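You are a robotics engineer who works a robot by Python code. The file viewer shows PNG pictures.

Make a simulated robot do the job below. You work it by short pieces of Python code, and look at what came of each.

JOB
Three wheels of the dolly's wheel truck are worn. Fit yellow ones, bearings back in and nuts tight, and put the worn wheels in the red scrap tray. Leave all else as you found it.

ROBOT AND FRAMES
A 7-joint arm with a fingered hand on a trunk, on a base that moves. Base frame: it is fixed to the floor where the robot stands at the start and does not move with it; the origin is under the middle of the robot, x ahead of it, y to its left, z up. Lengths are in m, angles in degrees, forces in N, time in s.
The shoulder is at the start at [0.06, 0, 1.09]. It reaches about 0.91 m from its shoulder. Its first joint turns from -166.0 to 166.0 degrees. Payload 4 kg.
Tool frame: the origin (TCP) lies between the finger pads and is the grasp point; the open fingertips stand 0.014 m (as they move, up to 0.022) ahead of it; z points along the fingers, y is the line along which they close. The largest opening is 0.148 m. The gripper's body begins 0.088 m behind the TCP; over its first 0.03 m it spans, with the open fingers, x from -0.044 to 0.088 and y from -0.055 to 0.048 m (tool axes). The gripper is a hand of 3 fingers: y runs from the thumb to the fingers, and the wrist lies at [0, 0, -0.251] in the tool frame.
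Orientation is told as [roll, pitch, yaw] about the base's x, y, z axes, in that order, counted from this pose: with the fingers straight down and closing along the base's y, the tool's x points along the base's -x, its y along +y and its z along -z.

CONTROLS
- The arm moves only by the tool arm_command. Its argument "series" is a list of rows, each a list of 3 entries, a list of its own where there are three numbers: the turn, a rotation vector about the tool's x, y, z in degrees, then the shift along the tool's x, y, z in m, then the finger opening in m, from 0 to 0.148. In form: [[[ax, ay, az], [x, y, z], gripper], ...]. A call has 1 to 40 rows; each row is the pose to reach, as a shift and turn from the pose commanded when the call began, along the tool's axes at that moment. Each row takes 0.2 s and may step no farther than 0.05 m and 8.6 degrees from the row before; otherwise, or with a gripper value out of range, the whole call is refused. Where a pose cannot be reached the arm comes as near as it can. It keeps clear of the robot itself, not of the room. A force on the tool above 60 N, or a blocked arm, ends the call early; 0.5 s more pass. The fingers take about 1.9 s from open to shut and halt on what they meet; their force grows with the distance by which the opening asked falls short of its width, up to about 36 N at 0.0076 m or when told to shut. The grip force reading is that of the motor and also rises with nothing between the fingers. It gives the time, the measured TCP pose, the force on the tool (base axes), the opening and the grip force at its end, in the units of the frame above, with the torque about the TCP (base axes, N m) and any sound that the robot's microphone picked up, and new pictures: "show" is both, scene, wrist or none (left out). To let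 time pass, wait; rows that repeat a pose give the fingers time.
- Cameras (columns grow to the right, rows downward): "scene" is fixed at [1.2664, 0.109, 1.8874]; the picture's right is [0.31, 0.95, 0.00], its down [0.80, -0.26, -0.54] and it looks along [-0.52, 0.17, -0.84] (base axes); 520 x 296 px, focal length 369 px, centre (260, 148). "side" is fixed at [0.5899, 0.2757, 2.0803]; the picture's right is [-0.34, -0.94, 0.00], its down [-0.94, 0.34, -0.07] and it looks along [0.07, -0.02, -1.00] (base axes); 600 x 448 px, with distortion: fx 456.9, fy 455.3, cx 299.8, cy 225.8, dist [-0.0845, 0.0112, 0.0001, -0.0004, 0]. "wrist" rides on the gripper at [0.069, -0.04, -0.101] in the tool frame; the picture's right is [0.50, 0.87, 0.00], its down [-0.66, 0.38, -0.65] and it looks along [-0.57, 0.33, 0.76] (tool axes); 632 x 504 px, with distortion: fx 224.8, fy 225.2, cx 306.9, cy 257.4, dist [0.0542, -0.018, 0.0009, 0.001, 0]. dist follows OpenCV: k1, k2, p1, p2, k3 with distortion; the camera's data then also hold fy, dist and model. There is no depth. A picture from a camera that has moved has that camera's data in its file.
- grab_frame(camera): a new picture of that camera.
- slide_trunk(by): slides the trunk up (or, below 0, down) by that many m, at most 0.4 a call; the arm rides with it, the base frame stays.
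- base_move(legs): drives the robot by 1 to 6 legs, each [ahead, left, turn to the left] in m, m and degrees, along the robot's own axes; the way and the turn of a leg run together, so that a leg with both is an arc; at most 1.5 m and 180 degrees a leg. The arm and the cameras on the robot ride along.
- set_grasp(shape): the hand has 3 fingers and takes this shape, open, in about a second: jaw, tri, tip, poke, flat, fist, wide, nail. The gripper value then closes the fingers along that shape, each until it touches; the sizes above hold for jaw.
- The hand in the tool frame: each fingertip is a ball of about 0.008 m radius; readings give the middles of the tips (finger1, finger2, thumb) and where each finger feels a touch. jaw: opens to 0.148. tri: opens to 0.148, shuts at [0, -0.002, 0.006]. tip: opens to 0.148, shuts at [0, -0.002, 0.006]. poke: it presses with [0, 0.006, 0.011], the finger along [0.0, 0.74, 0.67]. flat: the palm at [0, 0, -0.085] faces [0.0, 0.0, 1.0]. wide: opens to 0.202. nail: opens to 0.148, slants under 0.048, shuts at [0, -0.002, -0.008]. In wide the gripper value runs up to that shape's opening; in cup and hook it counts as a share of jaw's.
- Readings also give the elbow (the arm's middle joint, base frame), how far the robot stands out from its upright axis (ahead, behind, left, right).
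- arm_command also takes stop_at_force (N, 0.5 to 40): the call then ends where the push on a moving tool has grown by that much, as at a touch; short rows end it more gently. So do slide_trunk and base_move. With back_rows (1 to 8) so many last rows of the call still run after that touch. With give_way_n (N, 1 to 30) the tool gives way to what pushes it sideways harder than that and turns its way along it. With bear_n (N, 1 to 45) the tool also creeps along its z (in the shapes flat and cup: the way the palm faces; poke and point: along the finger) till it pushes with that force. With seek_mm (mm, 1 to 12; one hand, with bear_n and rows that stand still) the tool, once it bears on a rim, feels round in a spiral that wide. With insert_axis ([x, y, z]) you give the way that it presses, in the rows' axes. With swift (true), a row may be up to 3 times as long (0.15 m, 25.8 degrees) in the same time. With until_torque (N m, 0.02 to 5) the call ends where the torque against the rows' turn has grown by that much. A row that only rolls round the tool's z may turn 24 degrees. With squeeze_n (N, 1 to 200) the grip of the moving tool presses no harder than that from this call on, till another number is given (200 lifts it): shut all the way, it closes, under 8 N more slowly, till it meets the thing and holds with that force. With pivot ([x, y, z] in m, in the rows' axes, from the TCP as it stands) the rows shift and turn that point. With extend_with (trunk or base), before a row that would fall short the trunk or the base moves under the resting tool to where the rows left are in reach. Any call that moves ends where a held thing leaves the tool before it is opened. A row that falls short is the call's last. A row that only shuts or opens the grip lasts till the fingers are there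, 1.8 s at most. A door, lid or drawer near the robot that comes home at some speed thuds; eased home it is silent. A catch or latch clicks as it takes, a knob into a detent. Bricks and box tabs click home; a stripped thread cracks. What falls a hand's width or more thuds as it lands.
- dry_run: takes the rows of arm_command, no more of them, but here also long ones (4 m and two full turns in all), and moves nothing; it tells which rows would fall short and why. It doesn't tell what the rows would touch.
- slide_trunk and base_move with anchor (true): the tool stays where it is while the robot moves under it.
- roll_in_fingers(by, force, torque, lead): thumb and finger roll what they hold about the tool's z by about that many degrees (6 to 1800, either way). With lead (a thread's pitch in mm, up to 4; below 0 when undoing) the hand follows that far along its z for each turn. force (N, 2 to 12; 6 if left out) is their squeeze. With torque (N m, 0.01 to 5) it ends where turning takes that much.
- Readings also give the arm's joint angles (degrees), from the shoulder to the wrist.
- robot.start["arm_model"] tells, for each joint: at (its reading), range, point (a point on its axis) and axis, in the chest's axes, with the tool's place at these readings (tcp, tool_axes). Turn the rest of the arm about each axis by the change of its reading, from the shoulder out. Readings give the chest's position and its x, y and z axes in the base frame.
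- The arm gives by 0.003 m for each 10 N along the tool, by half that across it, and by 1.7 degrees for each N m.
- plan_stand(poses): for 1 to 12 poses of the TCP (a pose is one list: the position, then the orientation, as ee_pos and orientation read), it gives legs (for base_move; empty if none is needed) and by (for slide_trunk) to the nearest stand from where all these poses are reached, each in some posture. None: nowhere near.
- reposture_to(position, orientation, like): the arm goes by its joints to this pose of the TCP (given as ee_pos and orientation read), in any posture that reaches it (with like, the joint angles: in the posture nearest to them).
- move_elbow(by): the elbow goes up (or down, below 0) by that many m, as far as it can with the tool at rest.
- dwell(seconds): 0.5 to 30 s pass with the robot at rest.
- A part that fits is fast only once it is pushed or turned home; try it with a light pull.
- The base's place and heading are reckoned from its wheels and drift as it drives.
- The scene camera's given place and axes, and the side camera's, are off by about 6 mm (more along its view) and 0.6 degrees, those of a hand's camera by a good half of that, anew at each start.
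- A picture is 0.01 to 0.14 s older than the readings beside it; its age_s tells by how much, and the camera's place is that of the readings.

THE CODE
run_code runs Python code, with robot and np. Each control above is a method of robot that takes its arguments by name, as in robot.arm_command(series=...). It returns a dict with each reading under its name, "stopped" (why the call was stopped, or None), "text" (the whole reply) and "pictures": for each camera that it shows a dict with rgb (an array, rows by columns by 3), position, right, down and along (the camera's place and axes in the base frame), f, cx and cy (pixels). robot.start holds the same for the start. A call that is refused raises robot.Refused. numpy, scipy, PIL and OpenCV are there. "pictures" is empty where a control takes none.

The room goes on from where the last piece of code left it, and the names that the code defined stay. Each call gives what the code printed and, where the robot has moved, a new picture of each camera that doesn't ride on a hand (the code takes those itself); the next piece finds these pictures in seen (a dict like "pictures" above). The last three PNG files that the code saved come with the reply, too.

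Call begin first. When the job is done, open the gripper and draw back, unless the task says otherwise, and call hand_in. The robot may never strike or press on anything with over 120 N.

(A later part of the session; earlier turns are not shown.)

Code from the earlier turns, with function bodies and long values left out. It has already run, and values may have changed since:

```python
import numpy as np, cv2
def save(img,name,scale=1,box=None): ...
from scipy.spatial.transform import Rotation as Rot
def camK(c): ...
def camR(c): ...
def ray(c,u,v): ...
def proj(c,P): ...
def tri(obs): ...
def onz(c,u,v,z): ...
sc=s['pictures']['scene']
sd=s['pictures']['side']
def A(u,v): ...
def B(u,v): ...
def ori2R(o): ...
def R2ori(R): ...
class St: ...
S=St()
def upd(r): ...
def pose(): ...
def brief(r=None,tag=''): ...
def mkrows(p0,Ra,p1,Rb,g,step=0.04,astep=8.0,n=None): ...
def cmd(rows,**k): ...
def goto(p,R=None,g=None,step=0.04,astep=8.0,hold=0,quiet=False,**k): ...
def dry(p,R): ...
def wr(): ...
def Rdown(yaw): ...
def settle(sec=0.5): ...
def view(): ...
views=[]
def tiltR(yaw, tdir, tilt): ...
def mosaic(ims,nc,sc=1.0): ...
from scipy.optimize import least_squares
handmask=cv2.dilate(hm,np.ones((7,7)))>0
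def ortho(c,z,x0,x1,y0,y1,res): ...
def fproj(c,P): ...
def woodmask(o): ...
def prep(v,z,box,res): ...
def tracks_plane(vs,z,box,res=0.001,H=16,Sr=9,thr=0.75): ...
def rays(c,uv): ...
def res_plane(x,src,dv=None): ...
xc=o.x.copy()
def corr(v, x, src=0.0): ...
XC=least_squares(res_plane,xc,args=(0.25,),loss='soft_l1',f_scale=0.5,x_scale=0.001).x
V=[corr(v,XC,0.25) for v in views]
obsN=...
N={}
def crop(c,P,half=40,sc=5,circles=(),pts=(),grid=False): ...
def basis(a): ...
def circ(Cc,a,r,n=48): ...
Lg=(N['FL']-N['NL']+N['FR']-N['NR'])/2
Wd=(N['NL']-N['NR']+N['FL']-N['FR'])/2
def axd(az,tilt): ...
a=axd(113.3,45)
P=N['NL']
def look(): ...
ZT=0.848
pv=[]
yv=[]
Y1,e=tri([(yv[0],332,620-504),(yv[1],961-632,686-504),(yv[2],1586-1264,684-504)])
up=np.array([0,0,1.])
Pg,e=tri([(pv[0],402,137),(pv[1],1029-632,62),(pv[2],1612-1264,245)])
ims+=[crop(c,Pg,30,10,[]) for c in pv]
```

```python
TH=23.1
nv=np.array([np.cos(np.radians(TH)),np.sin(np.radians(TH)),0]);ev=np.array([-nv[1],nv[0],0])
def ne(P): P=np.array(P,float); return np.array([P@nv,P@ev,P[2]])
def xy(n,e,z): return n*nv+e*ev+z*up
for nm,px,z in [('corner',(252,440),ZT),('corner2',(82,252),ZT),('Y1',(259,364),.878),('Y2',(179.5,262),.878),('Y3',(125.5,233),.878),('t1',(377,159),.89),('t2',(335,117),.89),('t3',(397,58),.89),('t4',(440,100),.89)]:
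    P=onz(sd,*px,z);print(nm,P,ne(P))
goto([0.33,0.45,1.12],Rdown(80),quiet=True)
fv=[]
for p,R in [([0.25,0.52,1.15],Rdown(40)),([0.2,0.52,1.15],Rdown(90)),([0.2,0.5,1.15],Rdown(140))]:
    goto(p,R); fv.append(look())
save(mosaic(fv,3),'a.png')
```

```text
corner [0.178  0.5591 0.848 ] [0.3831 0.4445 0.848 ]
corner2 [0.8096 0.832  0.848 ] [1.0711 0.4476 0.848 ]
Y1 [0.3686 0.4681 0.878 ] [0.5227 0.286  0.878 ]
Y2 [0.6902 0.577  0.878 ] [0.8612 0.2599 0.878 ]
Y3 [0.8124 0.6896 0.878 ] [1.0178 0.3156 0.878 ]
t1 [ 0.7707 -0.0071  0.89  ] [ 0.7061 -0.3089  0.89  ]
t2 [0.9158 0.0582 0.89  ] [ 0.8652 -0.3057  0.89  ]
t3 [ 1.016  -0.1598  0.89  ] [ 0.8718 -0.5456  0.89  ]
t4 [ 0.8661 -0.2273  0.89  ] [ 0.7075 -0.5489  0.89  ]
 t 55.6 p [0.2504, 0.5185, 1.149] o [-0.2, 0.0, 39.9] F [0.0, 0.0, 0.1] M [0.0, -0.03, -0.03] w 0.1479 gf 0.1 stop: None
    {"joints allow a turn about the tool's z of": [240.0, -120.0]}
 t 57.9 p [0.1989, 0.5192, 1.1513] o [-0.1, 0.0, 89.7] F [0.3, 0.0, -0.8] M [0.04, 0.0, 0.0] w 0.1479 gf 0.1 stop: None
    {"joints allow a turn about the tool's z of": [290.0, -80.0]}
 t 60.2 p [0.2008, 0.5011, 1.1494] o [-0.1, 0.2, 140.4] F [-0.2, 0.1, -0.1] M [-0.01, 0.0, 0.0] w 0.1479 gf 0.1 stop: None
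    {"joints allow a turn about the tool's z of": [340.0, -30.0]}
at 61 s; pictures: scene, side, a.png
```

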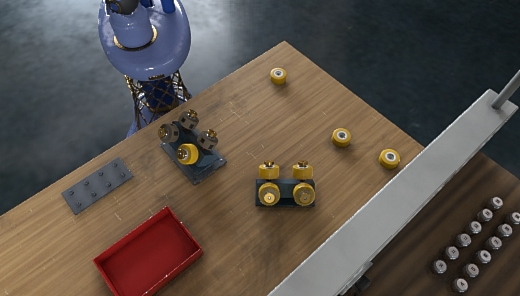

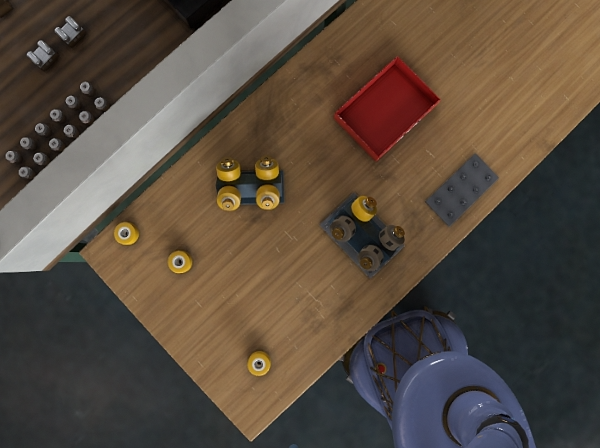

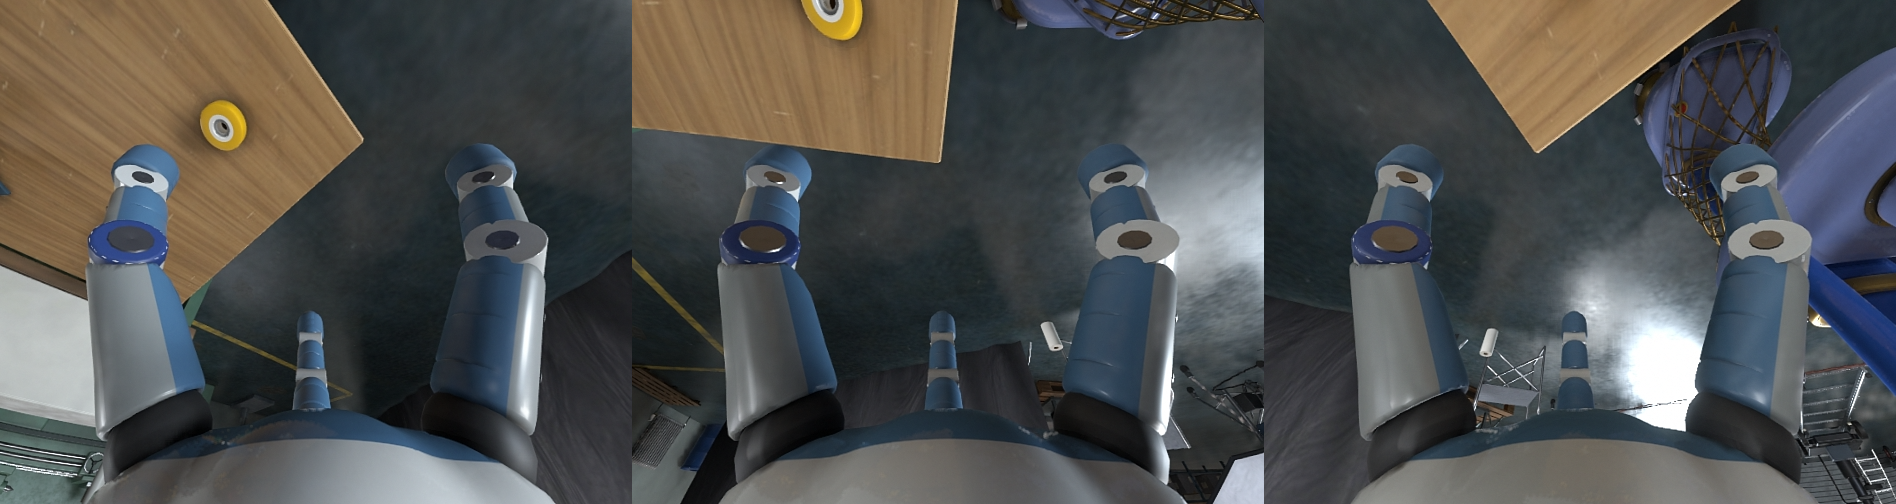

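```python
def onplane(c,u,v,P0,nn):
    o,r=ray(c,u,v);return o+r*((np.array(P0)-o)@nn)/(r@nn)
for n_ in (1.08,1.12,1.16):
    print(n_,[ne(onplane(sd,*px,xy(n_,0,0),nv)) for px in [(45,271),(200,120),(150,80)]],[ne(onplane(sc,*px,xy(n_,0,0),nv)) for px in [(489,90),(270,295),(350,292)]])
goto([0.40,0.05,1.15],Rdown(20),quiet=True)
def drive_to(n,e,head,**k):
    x,y,h=S.r['robot x, y, heading']; P=xy(n,e,0); d=P[:2]-[x,y]; c_,s_=np.cos(np.radians(h)),np.sin(np.radians(h))
    legs=[]
    if np.linalg.norm(d)>0.003: legs.append([float(c_*d[0]+s_*d[1]),float(-s_*d[0]+c_*d[1]),0.0])
    if head is not None and abs(head-h)>0.5: legs.append([0.,0.,float(head-h)])
    r=upd(robot.base_move(legs=legs,**k)); print(r['stopped'],r['robot x, y, heading'],ne([*r['robot x, y, heading'][:2],0]),r['stands out']); return r
drive_to(-0.02,0.87,TH-90);
```

```text
1.08 [array([1.08  , 0.5325, 0.9121]), array([ 1.08  , -0.0325,  0.9581]), array([ 1.08  , -0.0001,  1.2753])] [array([1.08  , 0.7399, 0.944 ]), array([ 1.08  , -0.2528,  0.9173]), array([  1.08  ,  19.7225, -63.3209])]
1.12 [array([1.12  , 0.5801, 0.8032]), array([ 1.12  , -0.0376,  0.8535]), array([ 1.12  , -0.0021,  1.2003])] [array([1.12  , 0.3837, 1.2397]), array([ 1.12  , -0.2979,  1.2214]), array([  1.12  ,  13.4169, -42.8837])]
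1.16 [array([1.16  , 0.6277, 0.6943]), array([ 1.16  , -0.0427,  0.7489]), array([ 1.16  , -0.0042,  1.1253])] [array([1.16  , 0.0275, 1.5354]), array([ 1.16  , -0.3429,  1.5254]), array([  1.16  ,   7.1113, -22.4465])]
None [-0.3466, 0.7919, -68.1] [-0.0081  0.8644  0.    ] [0.467, 0.34, 0.337, 0.299]
at 74 s; pictures: scene, side
```

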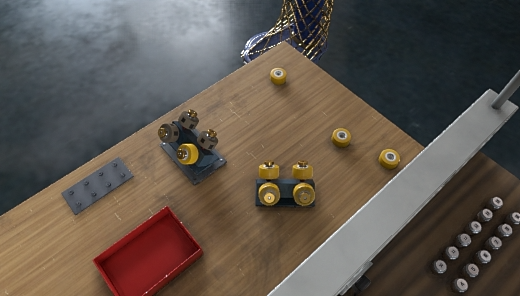

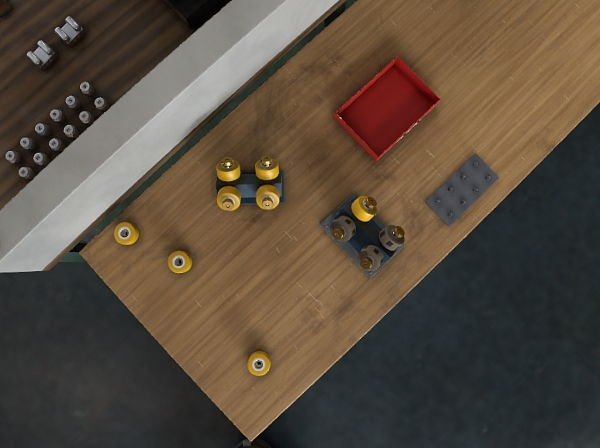

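```python
drive_to(0.66,0.83,None)
S.r and brief()
Y2=np.array([0.6902,0.577,0.878]);Y3=np.array([0.8124,0.6896,0.878])
# camera azimuth (from TCP to camera) = yaw+210
print(S.r['joint angles'])
yv=[]
for p,R in [(xy(0.86,0.30,1.02),Rdown(-30)),(xy(0.93,0.27,0.97),Rdown(-30)),(xy(0.93,0.30,0.97),Rdown(-80))]:
    goto(p,R); yv.append(look())
save(mosaic(yv,3),'a.png')
```

```text
None [0.2759, 1.0149, -68.3] [0.652  0.8253 0.    ] [0.466, 0.34, 0.338, 0.297]
 t 78.7 p [0.4688, 0.6612, 1.1491] o [0.3, 0.2, -47.9] F [0.4, 1.0, -0.3] M [-0.01, -0.03, 0.02] w 0.1479 gf 0.1 stop: None
[-5.9, -2.4, 1.8, 104.0, 0.4, 78.7, -102.7]
 t 80.5 p [0.6727, 0.6155, 1.0192] o [0.2, 0.2, -30.0] F [-0.3, 0.3, -0.1] M [-0.02, -0.03, 0.02] w 0.1479 gf 0.0 stop: None
    {"joints allow a turn about the tool's z of": [310.0, -110.0]}
 t 82.0 p [0.7508, 0.6107, 0.9706] o [0.2, 0.2, -30.1] F [0.3, 0.4, 0.8] M [-0.01, -0.01, -0.01] w 0.1479 gf 0.1 stop: None
    {"joints allow a turn about the tool's z of": [300.0, -90.0]}
 t 84.2 p [0.7363, 0.6388, 0.9692] o [-0.4, -0.1, -79.8] F [-0.5, 0.5, 0.1] M [-0.01, 0.03, -0.01] w 0.1479 gf 0.0 stop: None
    {"joints allow a turn about the tool's z of": [250.0, -160.0]}
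at 85 s; pictures: scene, side, a.png
```

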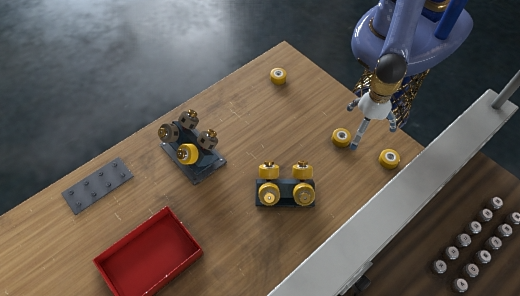

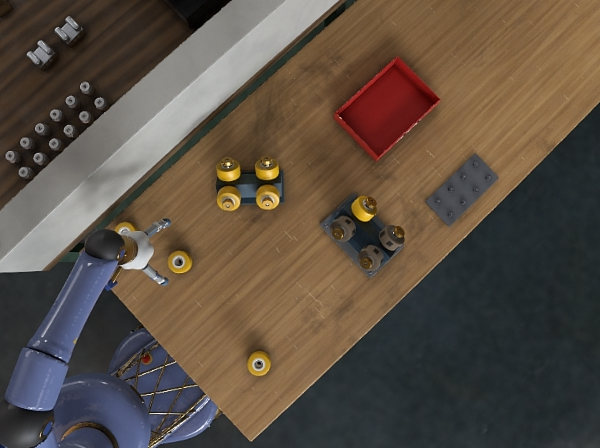

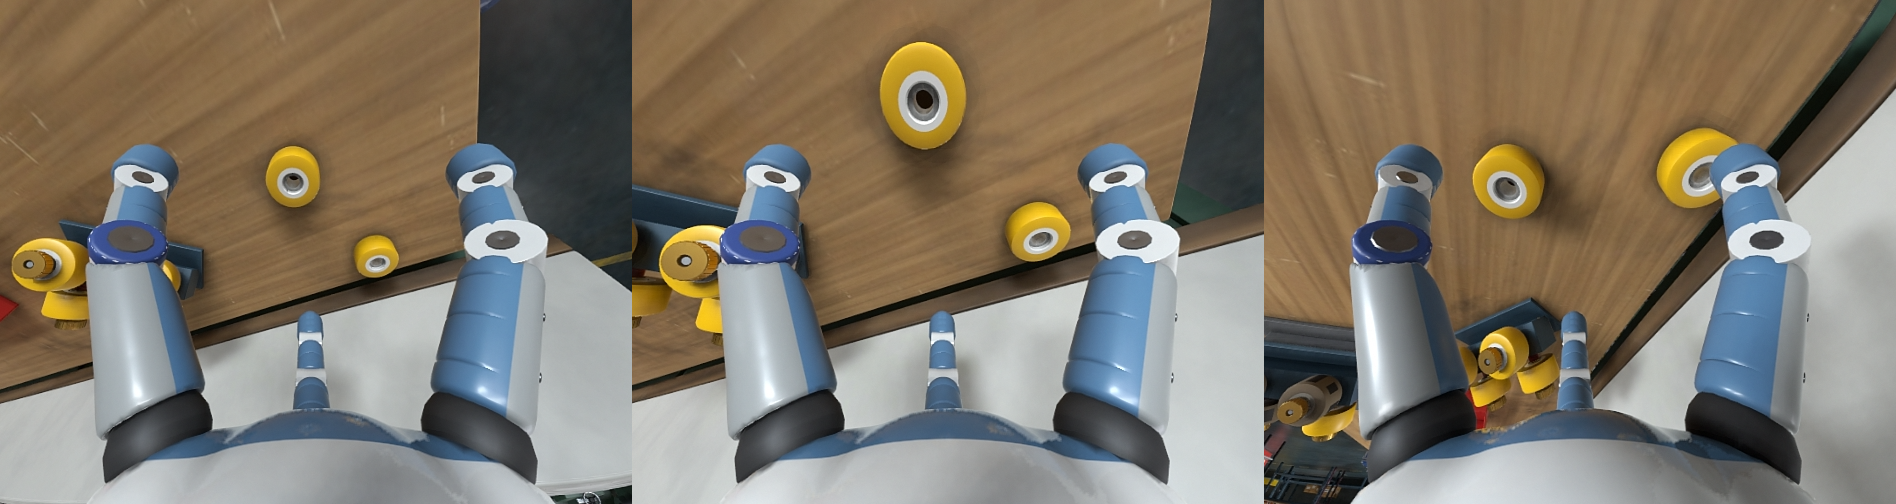

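```python
from scipy.ndimage import map_coordinates
def f_yel(c):
    a=np.asarray(c['rgb'],float); return (a[...,0]+a[...,1])/2-a[...,2]
def f_gray(c): return np.asarray(c['rgb'],float).mean(2)
def edges_on_circle(c,F,Cc,a,r,span,pol,n=72,mask=None,ming=3,arc=None):
    b,d=basis(a);t=np.arange(n)*2*np.pi/n; U=np.outer(np.cos(t),b)+np.outer(np.sin(t),d)
    p0=fproj(c,Cc+r*U)[0];p1=fproj(c,Cc+r*U+1e-4*np.cross(a,U))[0]; pr=fproj(c,Cc+(r+1e-4)*U)[0]
    tg=p1-p0;tg/=np.linalg.norm(tg,axis=1)[:,None];nn=np.c_[tg[:,1],-tg[:,0]];nn*=np.sign(((pr-p0)*nn).sum(1))[:,None]
    ss=np.arange(-span,span+0.01,0.25);out=[]
    for k in range(n):
        if arc is not None and not arc(U[k]): continue
        q=p0[k]+ss[:,None]*nn[k]
        if q.min()<1 or q[:,0].max()>630 or q[:,1].max()>502: continue
        if mask is not None and mask[q[:,1].astype(int),q[:,0].astype(int)].any(): continue
        v=map_coordinates(F,[q[:,1],q[:,0]],order=1); g=np.gradient(cv2.GaussianBlur(v[:,None],(0,0),2)[:,0])*4
        g=g*pol if pol else np.abs(g); j=g.argmax()
        if g[j]<ming or j in(0,len(ss)-1): continue
        dj=0.5*(g[j-1]-g[j+1])/(g[j-1]-2*g[j]+g[j+1]-1e-9)
        out.append((U[k],p0[k]+(ss[j]+dj*0.25)*nn[k],nn[k]))
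    return out
def fit_circle(cs,Cc,a,r,feat,pol,spans=(6,3,2),free='cr',mask=None,ming=3,fixplane=False,arc=None,verbose=True):
    Cc=np.array(Cc,float);a=np.array(a,float);a/=np.linalg.norm(a);Fs=[feat(c) for c in cs]
    for sp in spans:
        E=[edges_on_circle(c,F,Cc,a,r,sp,pol,mask=mask,ming=ming,arc=arc) for c,F in zip(cs,Fs)]
        b,d=basis(a)
        def un(x):
            Rr=Rot.from_rotvec((b*x[4]+d*x[5])*(50 if 'a' in free else 0)).as_matrix()
            return Cc+b*x[0]+d*x[1]+a*x[2]*(0 if fixplane else 1),Rr,r+(x[3] if 'r' in free else 0)
        def f(x):
            C2,Rr,r2=un(x);o=[]
            for c,e in zip(cs,E):
                if not e: continue
                U=np.array([k[0] for k in e])@Rr.T;q=np.array([k[1] for k in e]);nn=np.array([k[2] for k in e])
                o.append(((fproj(c,C2+r2*U)[0]-q)*nn).sum(1))
            return np.r_[np.concatenate(o),x*10]
        o=least_squares(f,np.zeros(6),loss='cauchy',f_scale=0.5,x_scale=0.001)
        Cc,Rr,r=un(o.x);a=Rr@a
    if verbose: print('circle',Cc,'axis',a,'r %.4f'%r,'n',[len(e) for e in E],'med px %.2f'%np.median(np.abs(o.fun)))
    return Cc,a,r
Y2,e=tri([(yv[0],293,183),(yv[1],923-632,101),(yv[2],1508-1264,189)]);print(Y2,e)
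Y3,e=tri([(yv[0],378,263),(yv[1],1041-632,239),(yv[2],1704-1264,176)]);print(Y3,e)
Y2,_,rh=fit_circle(yv,Y2,up,0.0175,f_yel,1,mask=handmask)
Y3,_,rh=fit_circle(yv,Y3,up,0.0175,f_yel,1,mask=handmask,spans=(4,3,2))
print(ne(Y2),ne(Y3))
# foot of the white partition
P,e=tri([(yv[0],553,253),(yv[0],553,253.01)]) if False else (None,None)
for c,pts in [(yv[0],[(300,313),(400,283),(565,251)]),(yv[1],[(1020-632,298),(1250-632,240)]),(yv[2],[(1640-1264,360),(1870-1264,102)])]:
    print([ne(onplane(c,*q,xy(1.10,0,0),nv)) for q in pts])
save(mosaic([crop(c,Y,50,4,[(Y,up,rh),(Y,up,0.011)]) for Y in(Y2,Y3) for c in yv],3),'a.png')
```

```text
[0.6935 0.5979 0.8812] [0.0004, 0.0011, 0.0007]
[0.8119 0.7142 0.8834] [0.0002, 0.0013, 0.0012]
circle [0.6935 0.5974 0.8833] axis [0. 0. 1.] r 0.0171 n [72, 72, 72] med px 0.09
circle [0.8134 0.7136 0.8831] axis [0. 0. 1.] r 0.0171 n [72, 72, 36] med px 0.12
[0.8723 0.2775 0.8833] [1.0282 0.3373 0.8831]
[array([1.1   , 0.1821, 0.8783]), array([1.1   , 0.3623, 0.8693]), array([1.1   , 0.5653, 0.8845])]
[array([1.1   , 0.3012, 0.8934]), array([1.1   , 0.52  , 0.8901])]
[array([1.1   , 0.081 , 0.9126]), array([1.1   , 0.412 , 0.8839])]
at 85 s; pictures: a.png
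```

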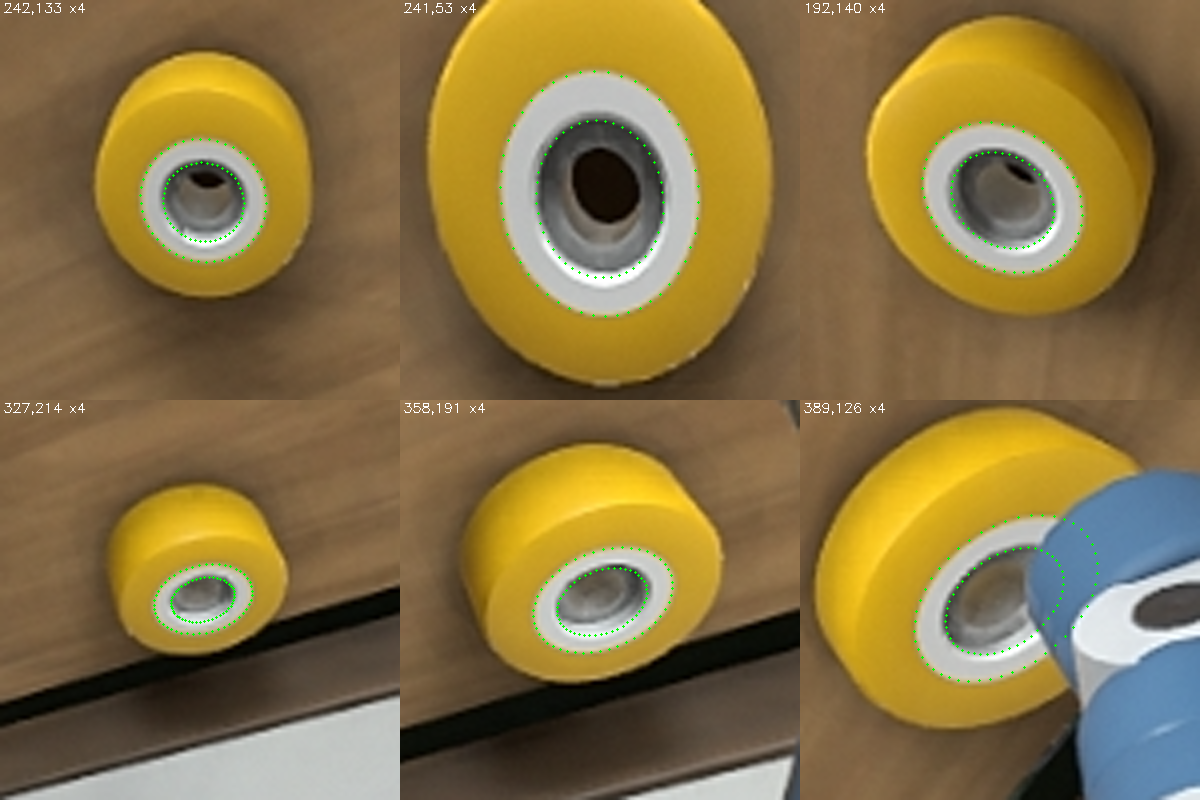

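```python
goto(Y2+[0,0,0.10],Rdown(-30),quiet=True)
def grip(g,n=1,**k):
    r=cmd([[[0,0,0],[0,0,0],float(g)]]*n,**k); return r
ims=[]
for sh in('tri','tip','nail','jaw'):
    upd(robot.set_grasp(shape=sh))
    for g in(0.085,0.06,0.04,0.03,0.022):
        r=grip(g); print(sh,g,r['width'],r['fingertips'])
        if g in(0.06,0.022): ims.append(wr())
save(mosaic(ims,4,0.75),'a.png')
```

```text
tri 0.085 0.0847 [[0.0426, 0.025, 0.0064], [-0.0426, 0.0251, 0.0059], [0.0, -0.0501, 0.0057]]
tri 0.06 0.0575 [[0.0321, 0.0184, 0.0059], [-0.0316, 0.0192, 0.0061], [-0.0009, -0.0382, 0.0056]]
tri 0.04 0.0401 [[0.023, 0.0131, 0.0061], [-0.0236, 0.0129, 0.0063], [0.0002, -0.0267, 0.0048]]
tri 0.03 0.0293 [[0.0186, 0.0103, 0.0054], [-0.0192, 0.0115, 0.0054], [0.0001, -0.023, 0.0058]]
tri 0.022 0.0187 [[0.0112, 0.0056, 0.0036], [-0.0111, 0.0058, 0.003], [0.0006, -0.0129, 0.004]]
tip 0.085 0.0844 [[0.0424, 0.0254, 0.0059], [-0.0431, 0.0248, 0.0059], [0.0002, -0.0507, 0.0062]]
tip 0.06 0.0587 [[0.0306, 0.0183, 0.0054], [-0.0314, 0.0175, 0.0045], [0.0009, -0.0366, 0.0051]]
tip 0.04 0.0393 [[0.0234, 0.0128, 0.0064], [-0.0236, 0.0132, 0.0056], [-0.0004, -0.0276, 0.0044]]
tip 0.03 0.027 [[0.0158, 0.0093, 0.0053], [-0.0153, 0.0092, 0.0047], [-0.0001, -0.0208, 0.0053]]
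tip 0.022 0.0231 [[0.0158, 0.0093, 0.0053], [-0.0153, 0.0092, 0.0047], [0.0006, -0.0197, 0.0066]]
nail 0.085 0.0846 [[0.0423, 0.0244, 0.0057], [-0.0419, 0.0241, 0.0054], [0.0002, -0.0524, 0.0055]]
nail 0.06 0.0579 [[0.0263, 0.0155, -0.0038], [-0.0258, 0.0154, -0.0023], [0.0004, -0.0331, -0.0027]]
nail 0.04 0.0391 [[0.0231, 0.013, -0.0088], [-0.0224, 0.0131, -0.0091], [-0.0001, -0.0274, -0.0078]]
nail 0.03 0.0281 [[0.0195, 0.0107, -0.0096], [-0.0178, 0.0101, -0.0076], [0.0005, -0.0218, -0.0089]]
nail 0.022 0.0206 [[0.0156, 0.0082, -0.0069], [-0.0164, 0.009, -0.0082], [0.0002, -0.0192, -0.0081]]
jaw 0.085 0.0852 [[0.0427, 0.0255, 0.0067], [-0.0429, 0.0248, 0.0061], [0.0, -0.0504, 0.0059]]
jaw 0.06 0.0589 [[0.0325, 0.0182, 0.0056], [-0.0316, 0.0183, 0.0054], [0.0, -0.0386, 0.0066]]
jaw 0.04 0.0386 [[0.0224, 0.0133, 0.0054], [-0.0228, 0.0142, 0.0061], [-0.0001, -0.0271, 0.0055]]
jaw 0.03 0.0276 [[0.0105, 0.0061, 0.0008], [-0.0106, 0.006, 0.002], [0.0005, -0.017, 0.003]]
jaw 0.022 0.0204 [[0.0106, 0.007, 0.0042], [-0.0114, 0.0067, 0.0037], [0.0001, -0.0164, 0.0052]]
at 116 s; pictures: scene, side, a.png
```

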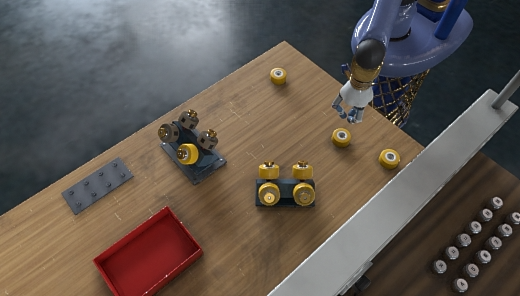

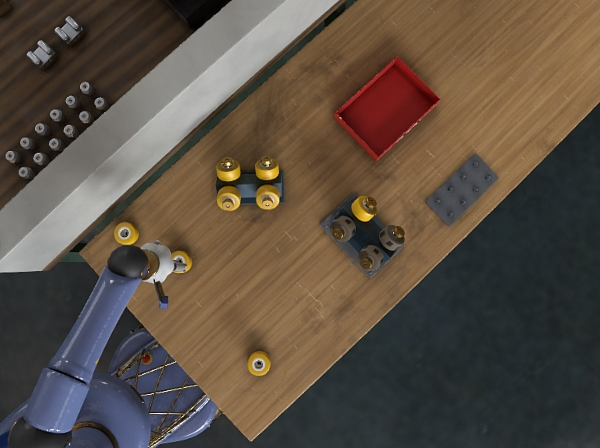

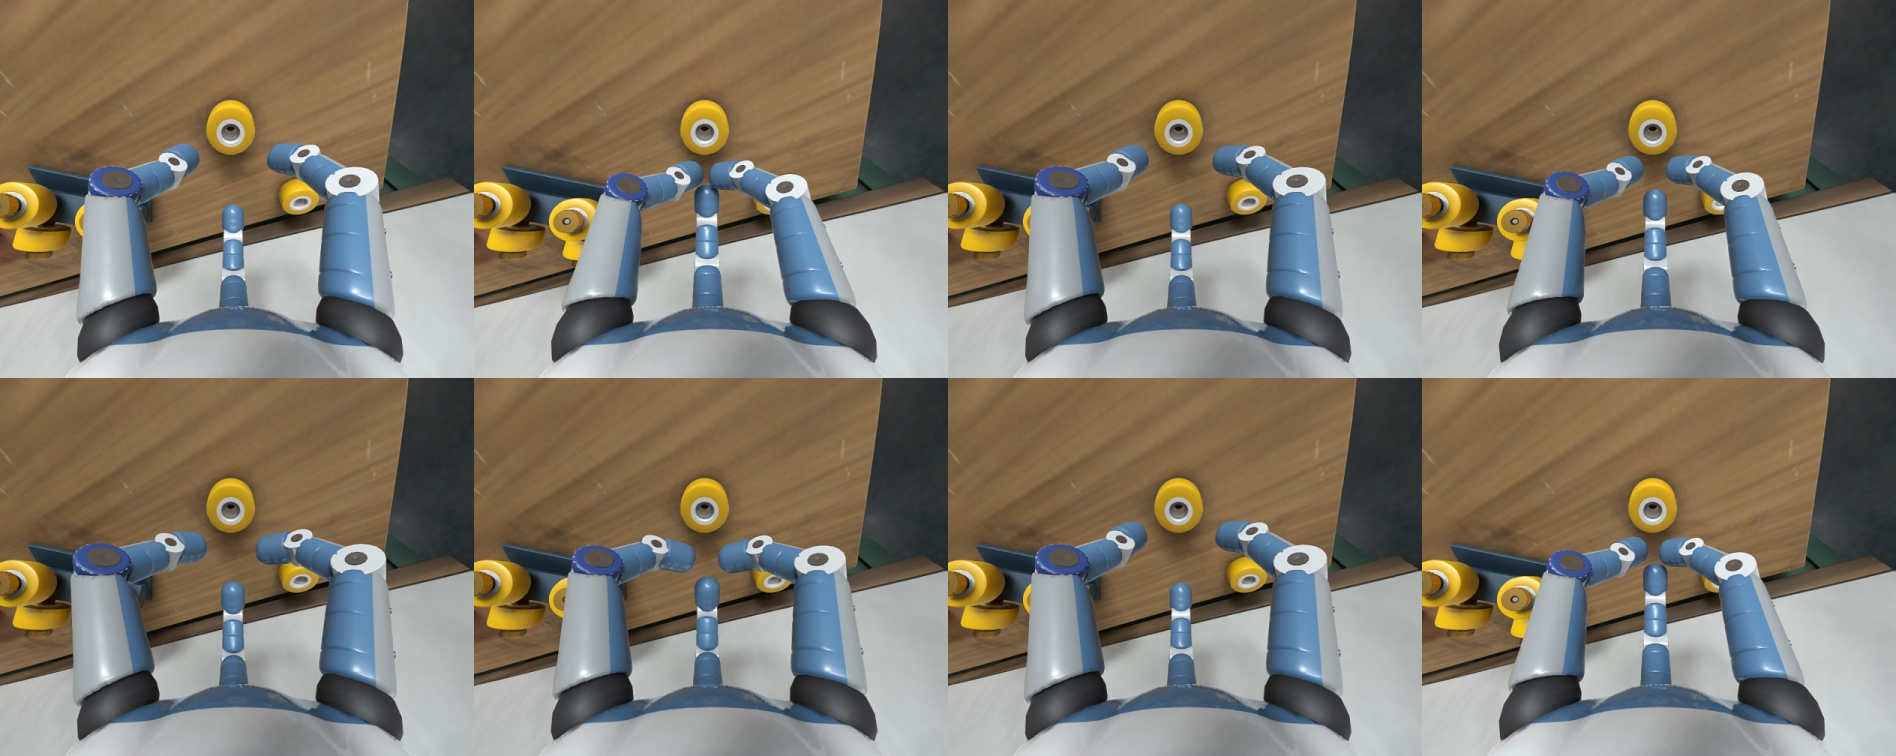

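```python
def fine(p,R,tol=0.0007,atol=0.35,it=4,g=None,quiet=True):
    for i in range(it):
        p0,Ra=pose()
        if np.linalg.norm(p0-p)<tol and np.degrees(Rot.from_matrix(Ra.T@R).magnitude())<atol: break
        goto(p,R,g=g,step=0.01,quiet=True); settle()
    if not quiet: brief()
def touch():
    return {k:v for k,v in S.r.items() if k in('fingertips',) or 'touch' in k or 'sound' in k}
upd(robot.set_grasp(shape='tri')); grip(0.092)
R=Rdown(-30)
goto(Y2+[0,0,0.025],R,quiet=True); settle(); fine(Y2+[0,0,0.025],R)
goto(Y2+[0,0,-0.011],R,step=0.012,stop_at_force=6); settle(); brief()
r=grip(0.0,squeeze_n=15); r=grip(0.0,2); print(r['text'])
c1=look()
goto(pose()[0]+[0,0,0.06],R,step=0.02); c2=look(); brief(); print(touch())
save(mosaic([c1,c2],2),'a.png')
```

```text
t 126.5 p [0.6932, 0.5969, 0.874] o [0.1, 0.2, -30.3] F [0.5, -0.1, 0.6] M [0.01, 0.03, 0.01] w 0.0919 gf 0.0 stop: None
    {"joints allow a turn about the tool's z of": [310.0, -100.0]}
 t 127.0 p [0.6932, 0.597, 0.8743] o [0.1, 0.2, -30.4] F [-0.2, 0.3, -0.1] M [0.01, 0.0, 0.0] w 0.0919 gf 0.1 stop: None
    {'mean force': [0.22, 0.0, -0.3]}
time_s: 129.5
ee_pos: [0.6933, 0.5969, 0.874]
orientation: [0.1, 0.2, -30.4]
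contact_force: [0.5, -0.5, -0.2]
mean force: [-0.29, 0.14, 0.13]
moment: [-0.04, 0.03, 0.01]
width: 0.0545
grasp_force: 14.8
shape: tri
fingertips: [[0.0296, 0.0174, 0.0059], [-0.0306, 0.0178, 0.006], [-0.0003, -0.0344, 0.005]]
touch: [[0.0263, 0.0155, 0.0061], [-0.0259, 0.0162, 0.0063], [0.0003, -0.0285, 0.0055]]
joint angles: [-19.4, 45.7, 9.3, 84.0, -8.4, 51.2, -96.4]
elbow: [0.4758, 0.7616, 1.3]
joints allow a turn about the tool's z of: [310.0, -100.0]
trunk travel left (down, up): [-0.526, 0.064]
robot x, y, heading: [0.2757, 1.0149, -68.3]
stands out: [0.602, 0.34, 0.338, 0.297]
chest position: [0.2751, 1.017, 1.0912]
chest axes: [[0.3733, -0.9277, -0.0002], [0.9277, 0.3733, -0.0002], [0.0002, -0.0001, 1.0]]
 t 131.1 p [0.6944, 0.5973, 0.9344] o [0.2, -0.1, -29.7] F [0.5, 0.6, -1.3] M [0.0, 0.01, -0.02] w 0.0545 gf 14.5 stop: None
    {'touch': [[0.0253, 0.0157, 0.0062], [-0.0262, 0.0161, 0.0056], [0.0002, -0.0288, 0.0052]], "joints allow a turn about the tool's z of": [310.0, -100.0]}
 t 131.6 p [0.6945, 0.5972, 0.9342] o [0.2, 0.0, -29.7] F [0.5, -0.2, -0.2] M [-0.01, -0.01, -0.01] w 0.0545 gf 14.6 stop: None
    {'mean force': [0.29, 0.35, -0.86], 'touch': [[0.0246, 0.0153, 0.0064], [-0.0257, 0.016, 0.0066], [0.0002, -0.0289, 0.0052]]}
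{'fingertips': [[0.0296, 0.0174, 0.0059], [-0.0304, 0.017, 0.0058], [-0.0003, -0.0344, 0.005]], 'touch': [[0.0246, 0.0153, 0.0064], [-0.0257, 0.016, 0.0066], [0.0002, -0.0289, 0.0052]]}
at 132 s; pictures: scene, side, a.png
```

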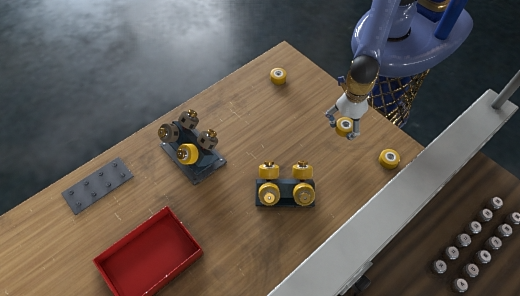

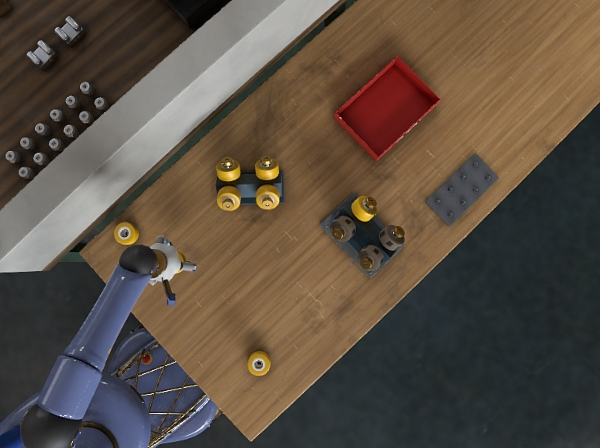

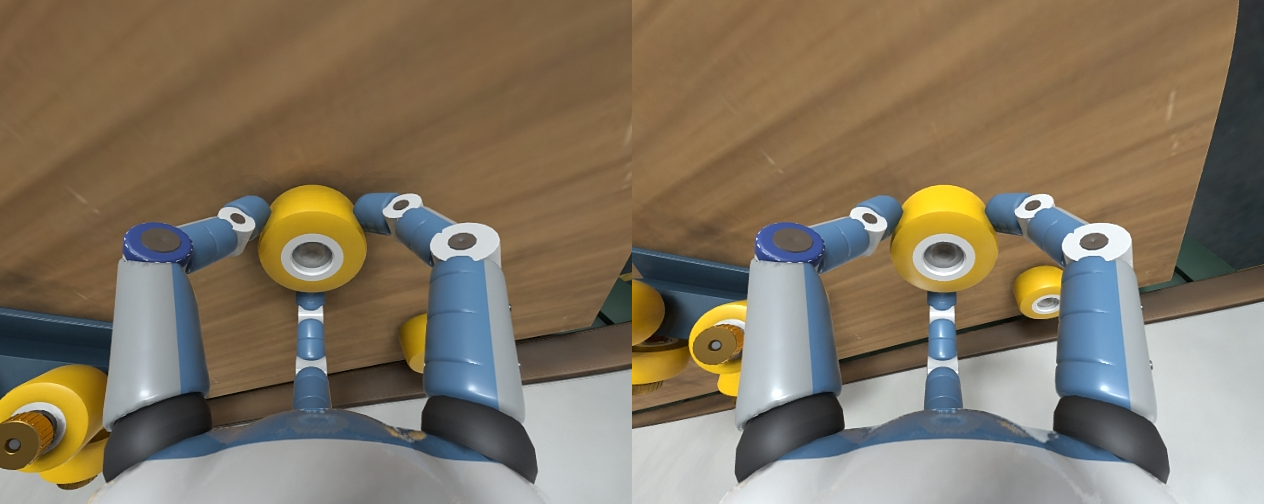

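```python
def lower_until(dist,F=3.0,dirn=None,step=0.004,**k):
    p0,R=pose(); d=R[:,2] if dirn is None else np.array(dirn)
    return goto(p0+d*dist,R,step=step,stop_at_force=F,**k)
P2=xy(0.48,0.19,0.874)
R=Rdown(-60)
print(dry(P2,R))
goto(P2+[0,0,0.07],R); settle()
goto(P2+[0,0,0.008],R,step=0.02); settle()
lower_until(0.014,2.5)
grip(0.09); goto(pose()[0]+[0,0,0.09],R,step=0.03)
c1=look()
R=Rdown(-7)   # camera away from the partition
goto(Y3+[0,0,0.08]-0.03*nv,R); c2=look()
Y3b,_,_=fit_circle([c2],Y3,up,0.0171,f_yel,1,mask=None,free='c',fixplane=True)
save(mosaic([c1,c2],2),'a.png'); print(S.r['elbow'],ne(S.r['elbow']))
```

```text
every row is in reach
fingertips at the last pose, as now bent (base frame): [[0.364, 0.398, 0.868], [0.395, 0.345, 0.868], [0.335, 0.347, 0.869]]
 t 134.2 p [0.3657, 0.366, 0.9458] o [-0.2, -0.4, -60.0] F [0.2, -0.3, -0.9] M [0.0, 0.01, 0.0] w 0.0544 gf 15.1 stop: None
    {'touch': [[0.0249, 0.0148, 0.0063], [-0.0268, 0.0157, 0.0064], [0.0006, -0.029, 0.0052]], "joints allow a turn about the tool's z of": [310.0, -70.0]}
 t 136.0 p [0.3659, 0.3633, 0.8796] o [0.1, 0.2, -60.1] F [-0.5, 0.5, -0.9] M [-0.06, 0.0, -0.02] w 0.0544 gf 15.3 stop: None
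    {'touch': [[0.0248, 0.0147, 0.0057], [-0.0277, 0.015, 0.0064], [0.0003, -0.0291, 0.0047]], "joints allow a turn about the tool's z of": [310.0, -70.0]}
 t 137.8 p [0.3645, 0.3616, 0.8731] o [0.1, 0.2, -60.1] F [0.0, 0.5, -0.7] M [-0.01, 0.02, -0.01] w 0.0545 gf 15.2 stop: stopped in row 4: the force on the tool changed by as much as was asked; the commanded pose now lies on the row's line, as far along as the tool got
    {'touch': [[0.0254, 0.0146, 0.0061], [-0.0261, 0.0158, 0.006], [0.0003, -0.0281, 0.0047]], "joints allow a turn about the tool's z of": [310.0, -80.0], 'stopped in row 4': "the force on the tool changed by as much as was asked; the commanded pose now lies on the row's line, as far along as the tool got"}
 t 140.3 p [0.3658, 0.3637, 0.9642] o [0.1, 0.0, -60.1] F [0.1, 0.3, -0.3] M [0.02, -0.04, 0.01] w 0.0882 gf 0.1 stop: None
    {"joints allow a turn about the tool's z of": [310.0, -70.0]}
 t 144.1 p [0.7828, 0.7008, 0.9605] o [-0.1, 0.1, -6.9] F [0.0, -0.2, 0.1] M [0.02, -0.01, 0.03] w 0.0883 gf 0.1 stop: None
    {"joints allow a turn about the tool's z of": [310.0, -90.0]}
circle [0.8129 0.714  0.8831] axis [0. 0. 1.] r 0.0171 n [72] med px 0.08
[0.499, 0.8134, 1.3187] [0.7781 0.5524 1.3187]
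at 145 s; pictures: scene, side, a.png
```

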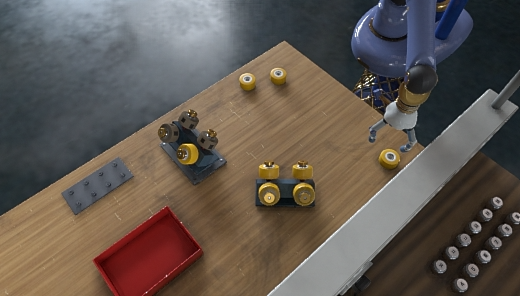

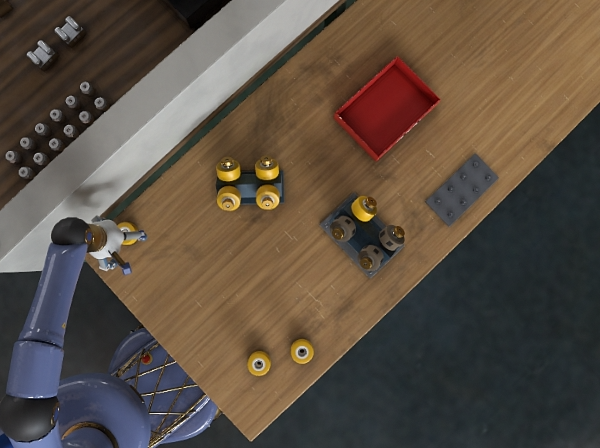

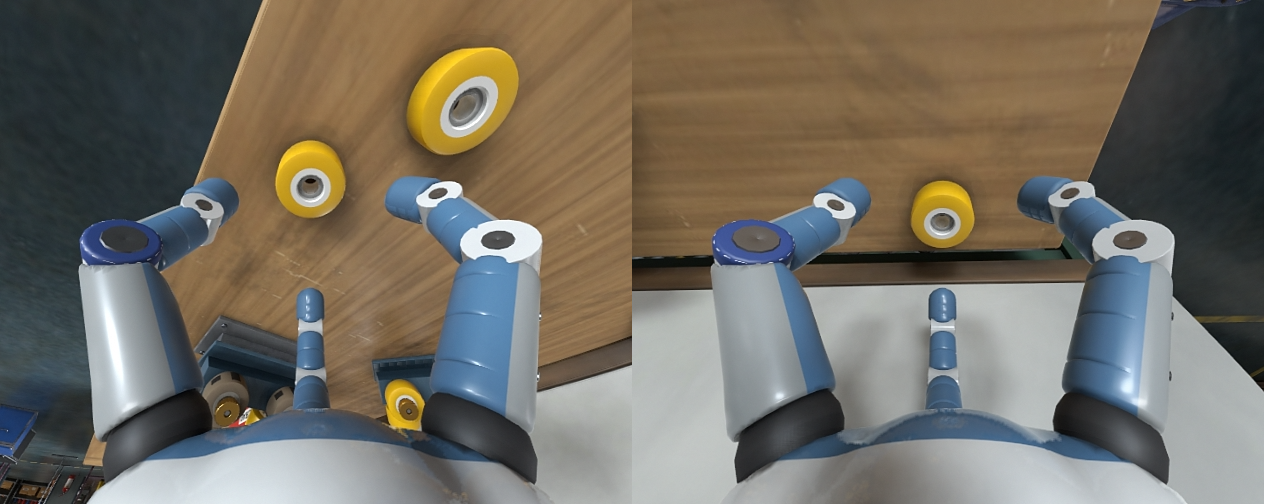

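```python
R=Rdown(-67); Y3=(Y3+Y3b)/2
goto(Y3+[0,0,0.075]-0.03*nv,R,quiet=True)
goto(Y3+[0,0,0.025],R,step=0.015,stop_at_force=6,quiet=True); settle(); fine(Y3+[0,0,0.025],R)
r=goto(Y3+[0,0,-0.010],R,step=0.012,stop_at_force=6); settle()
assert not r['stopped']
grip(0.0,squeeze_n=15); grip(0.0,2); brief()
goto(pose()[0]+[0,0,0.03],R,step=0.015,quiet=True)
goto(pose()[0]+[0,0,0.04]-0.06*nv,R,step=0.02); c1=look()
P3=xy(0.61,0.17,0.874)
goto(P3+[0,0,0.07],R); settle()
goto(P3+[0,0,0.008],R,step=0.02,quiet=True); settle()
lower_until(0.014,2.5)
grip(0.09); goto(pose()[0]+[0,0,0.09],R,step=0.03)
c2=look(); save(mosaic([c1,c2],2),'a.png')
```

```text
t 156.1 p [0.8144, 0.7121, 0.8734] o [-0.2, 0.0, -66.8] F [-0.3, -0.1, 0.5] M [0.01, 0.01, -0.01] w 0.0883 gf 0.1 stop: None
    {"joints allow a turn about the tool's z of": [250.0, -150.0]}
 t 159.3 p [0.8144, 0.7121, 0.8733] o [-0.1, 0.0, -66.8] F [0.4, 0.4, -0.7] M [0.0, 0.01, 0.0] w 0.0554 gf 15.0 stop: None
    {'mean force': [-0.05, 0.2, -0.11], 'touch': [[0.0257, 0.0152, 0.0049], [-0.0263, 0.0139, 0.0051], [0.0008, -0.0305, 0.0046]], "joints allow a turn about the tool's z of": [250.0, -150.0]}
 t 161.6 p [0.7584, 0.69, 0.943] o [0.1, 0.1, -67.1] F [-0.4, 0.7, -1.7] M [0.0, 0.01, 0.0] w 0.0554 gf 14.8 stop: None
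    {'touch': [[0.026, 0.0154, 0.0048], [-0.0247, 0.0143, 0.0052], [0.0011, -0.0295, 0.004]], "joints allow a turn about the tool's z of": [260.0, -150.0]}
 t 164.5 p [0.4951, 0.3968, 0.9435] o [0.0, 0.0, -67.0] F [-0.4, 0.2, -0.8] M [-0.02, -0.01, -0.05] w 0.0554 gf 14.8 stop: None
    {'touch': [[0.0272, 0.014, 0.006], [-0.0246, 0.0136, 0.0052], [0.001, -0.0311, 0.0057]], "joints allow a turn about the tool's z of": [290.0, -90.0]}
 t 168.1 p [0.4949, 0.3939, 0.8734] o [0.1, 0.2, -67.1] F [-1.0, 0.6, 0.0] M [-0.02, 0.01, -0.01] w 0.0551 gf 14.7 stop: stopped in row 4: the force on the tool changed by as much as was asked; the commanded pose now lies on the row's line, as far along as the tool got
    {'touch': [[0.0265, 0.0144, 0.0053], [-0.0261, 0.0131, 0.0051], [0.0007, -0.0302, 0.0045]], "joints allow a turn about the tool's z of": [290.0, -100.0], 'stopped in row 4': "the force on the tool changed by as much as was asked; the commanded pose now lies on the row's line, as far along as the tool got"}
 t 170.5 p [0.4949, 0.3959, 0.9645] o [-0.2, -0.4, -66.7] F [0.3, 0.8, 0.0] M [0.01, 0.02, 0.02] w 0.0888 gf 0.0 stop: None
    {"joints allow a turn about the tool's z of": [290.0, -90.0]}
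at 171 s; pictures: scene, side, a.png
```

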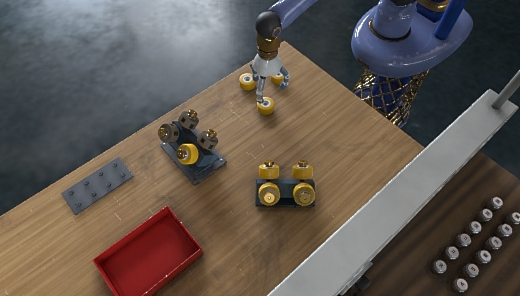

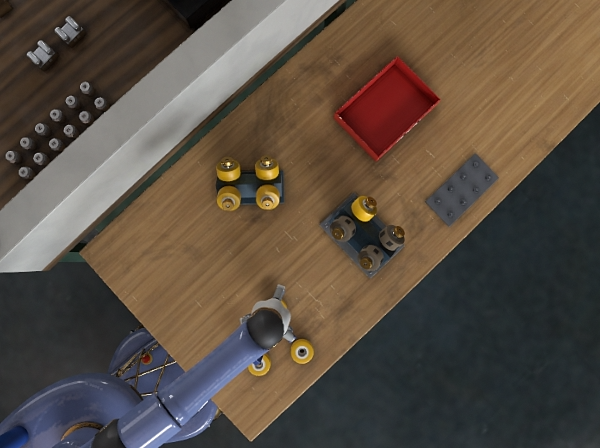

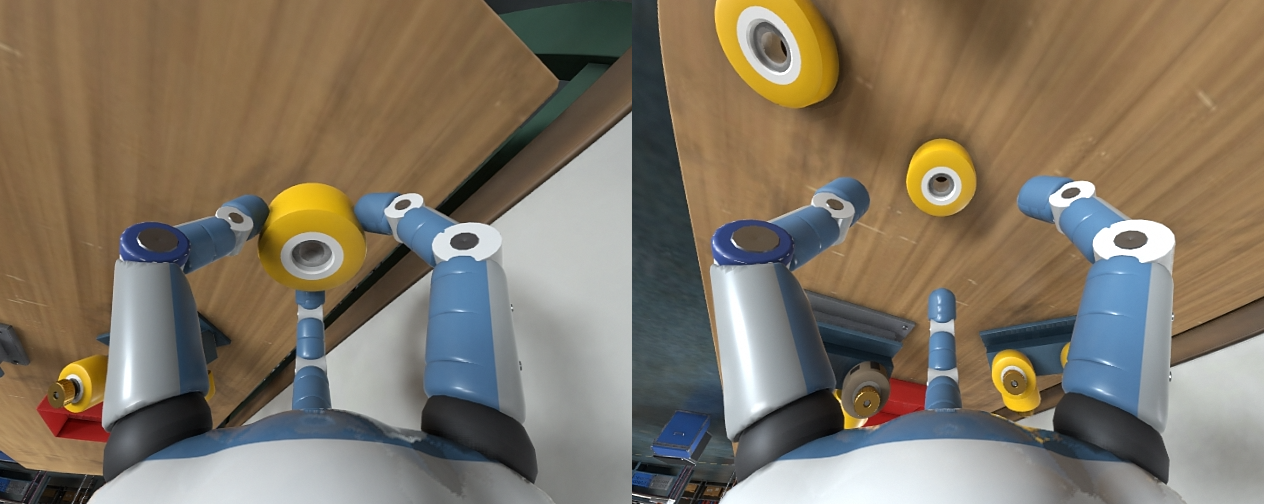

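```python
goto(xy(0.65,0.42,1.15),Rdown(-67),quiet=True)
drive_to(0.66,0.88,None)
drive_to(-0.04,0.88,TH)
drive_to(-0.02,-0.06,None)
brief()
```

```text
None [0.2603, 1.0684, -68.1] [0.6586 0.8806 0.    ] [0.483, 0.319, 0.337, 0.3]
None [-0.3838, 0.7929, 18.0] [-0.0419  0.8799  0.    ] [0.483, 0.323, 0.338, 0.325]
None [-0.0059, -0.0626, 17.0] [-0.03   -0.0553  0.    ] [0.483, 0.328, 0.338, 0.301]
 t 187.9 p [0.3861, 0.0623, 1.1509] o [0.3, 0.3, 18.0] F [-1.1, 0.0, -0.1] M [-0.02, 0.02, -0.02] w 0.0888 gf 0.0 stop: None
at 188 s; pictures: scene, side
```

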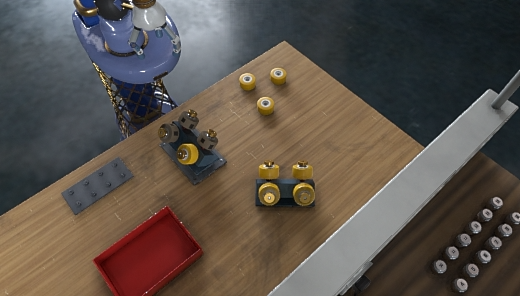

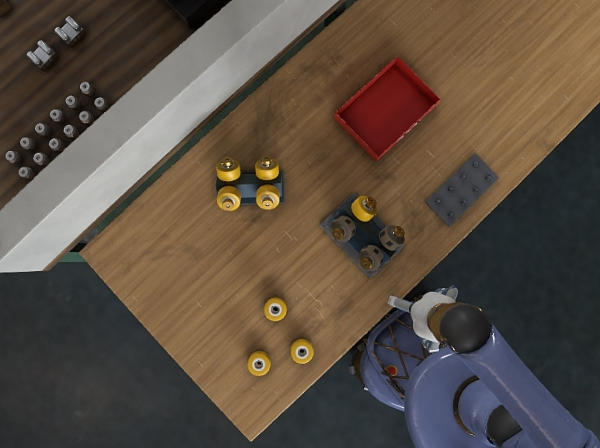

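```python
drive_to(-0.03,-0.055,TH+1)
drive_to(0.035,-0.07,None,stop_at_force=10)
upd(robot.set_grasp(shape='jaw')); S.g=0.148
goto(xy(0.56,-0.143,1.07),Rdown(-7)); c1=look()
goto(xy(0.45,-0.143,1.07),Rdown(-7)); c2=look()
save(mosaic([c1,c2],2,1.5),'a.png'); print(S.r['text'])
```

```text
None [-0.0033, -0.0673, 24.1] [-0.0294 -0.0606  0.    ] [0.483, 0.316, 0.338, 0.29]
None [0.0617, -0.0505, 24.2] [ 0.0369 -0.0707  0.    ] [0.483, 0.351, 0.338, 0.294]
 t 193.5 p [0.5716, 0.0865, 1.0688] o [0.1, 0.2, -7.0] F [0.0, 0.2, -0.1] M [0.01, -0.04, 0.04] w 0.1465 gf 0.0 stop: None
    {"joints allow a turn about the tool's z of": [290.0, -110.0]}
 t 195.0 p [0.4719, 0.0469, 1.0702] o [0.2, -0.3, -6.9] F [-0.2, 0.1, -0.4] M [0.02, 0.0, 0.01] w 0.1465 gf 0.1 stop: None
    {"joints allow a turn about the tool's z of": [240.0, -100.0]}
time_s: 195.5
ee_pos: [0.4716, 0.0468, 1.0702]
orientation: [-0.3, 0.0, -6.9]
contact_force: [-0.2, 0.5, 0.6]
mean force: [0.05, 0.03, 0.03]
moment: [-0.01, -0.02, -0.01]
width: 0.1465
grasp_force: 0.0
shape: jaw
fingertips: [[0.0696, 0.0401, 0.006], [-0.0707, 0.0403, 0.0066], [0.0, -0.0824, 0.0061]]
joint angles: [10.0, 2.9, -2.6, 112.0, -0.2, 65.2, -71.7]
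elbow: [0.1702, -0.0141, 1.4225]
trunk travel left (down, up): [-0.525, 0.065]
robot x, y, heading: [0.0616, -0.0506, 24.2]
stands out: [0.503, 0.351, 0.337, 0.294]
chest position: [0.0621, -0.049, 1.0899]
chest axes: [[0.9134, 0.4072, 0.0], [-0.4072, 0.9134, 0.0], [0.0, 0.0, 1.0]]
at 195 s; pictures: scene, side, a.png
```

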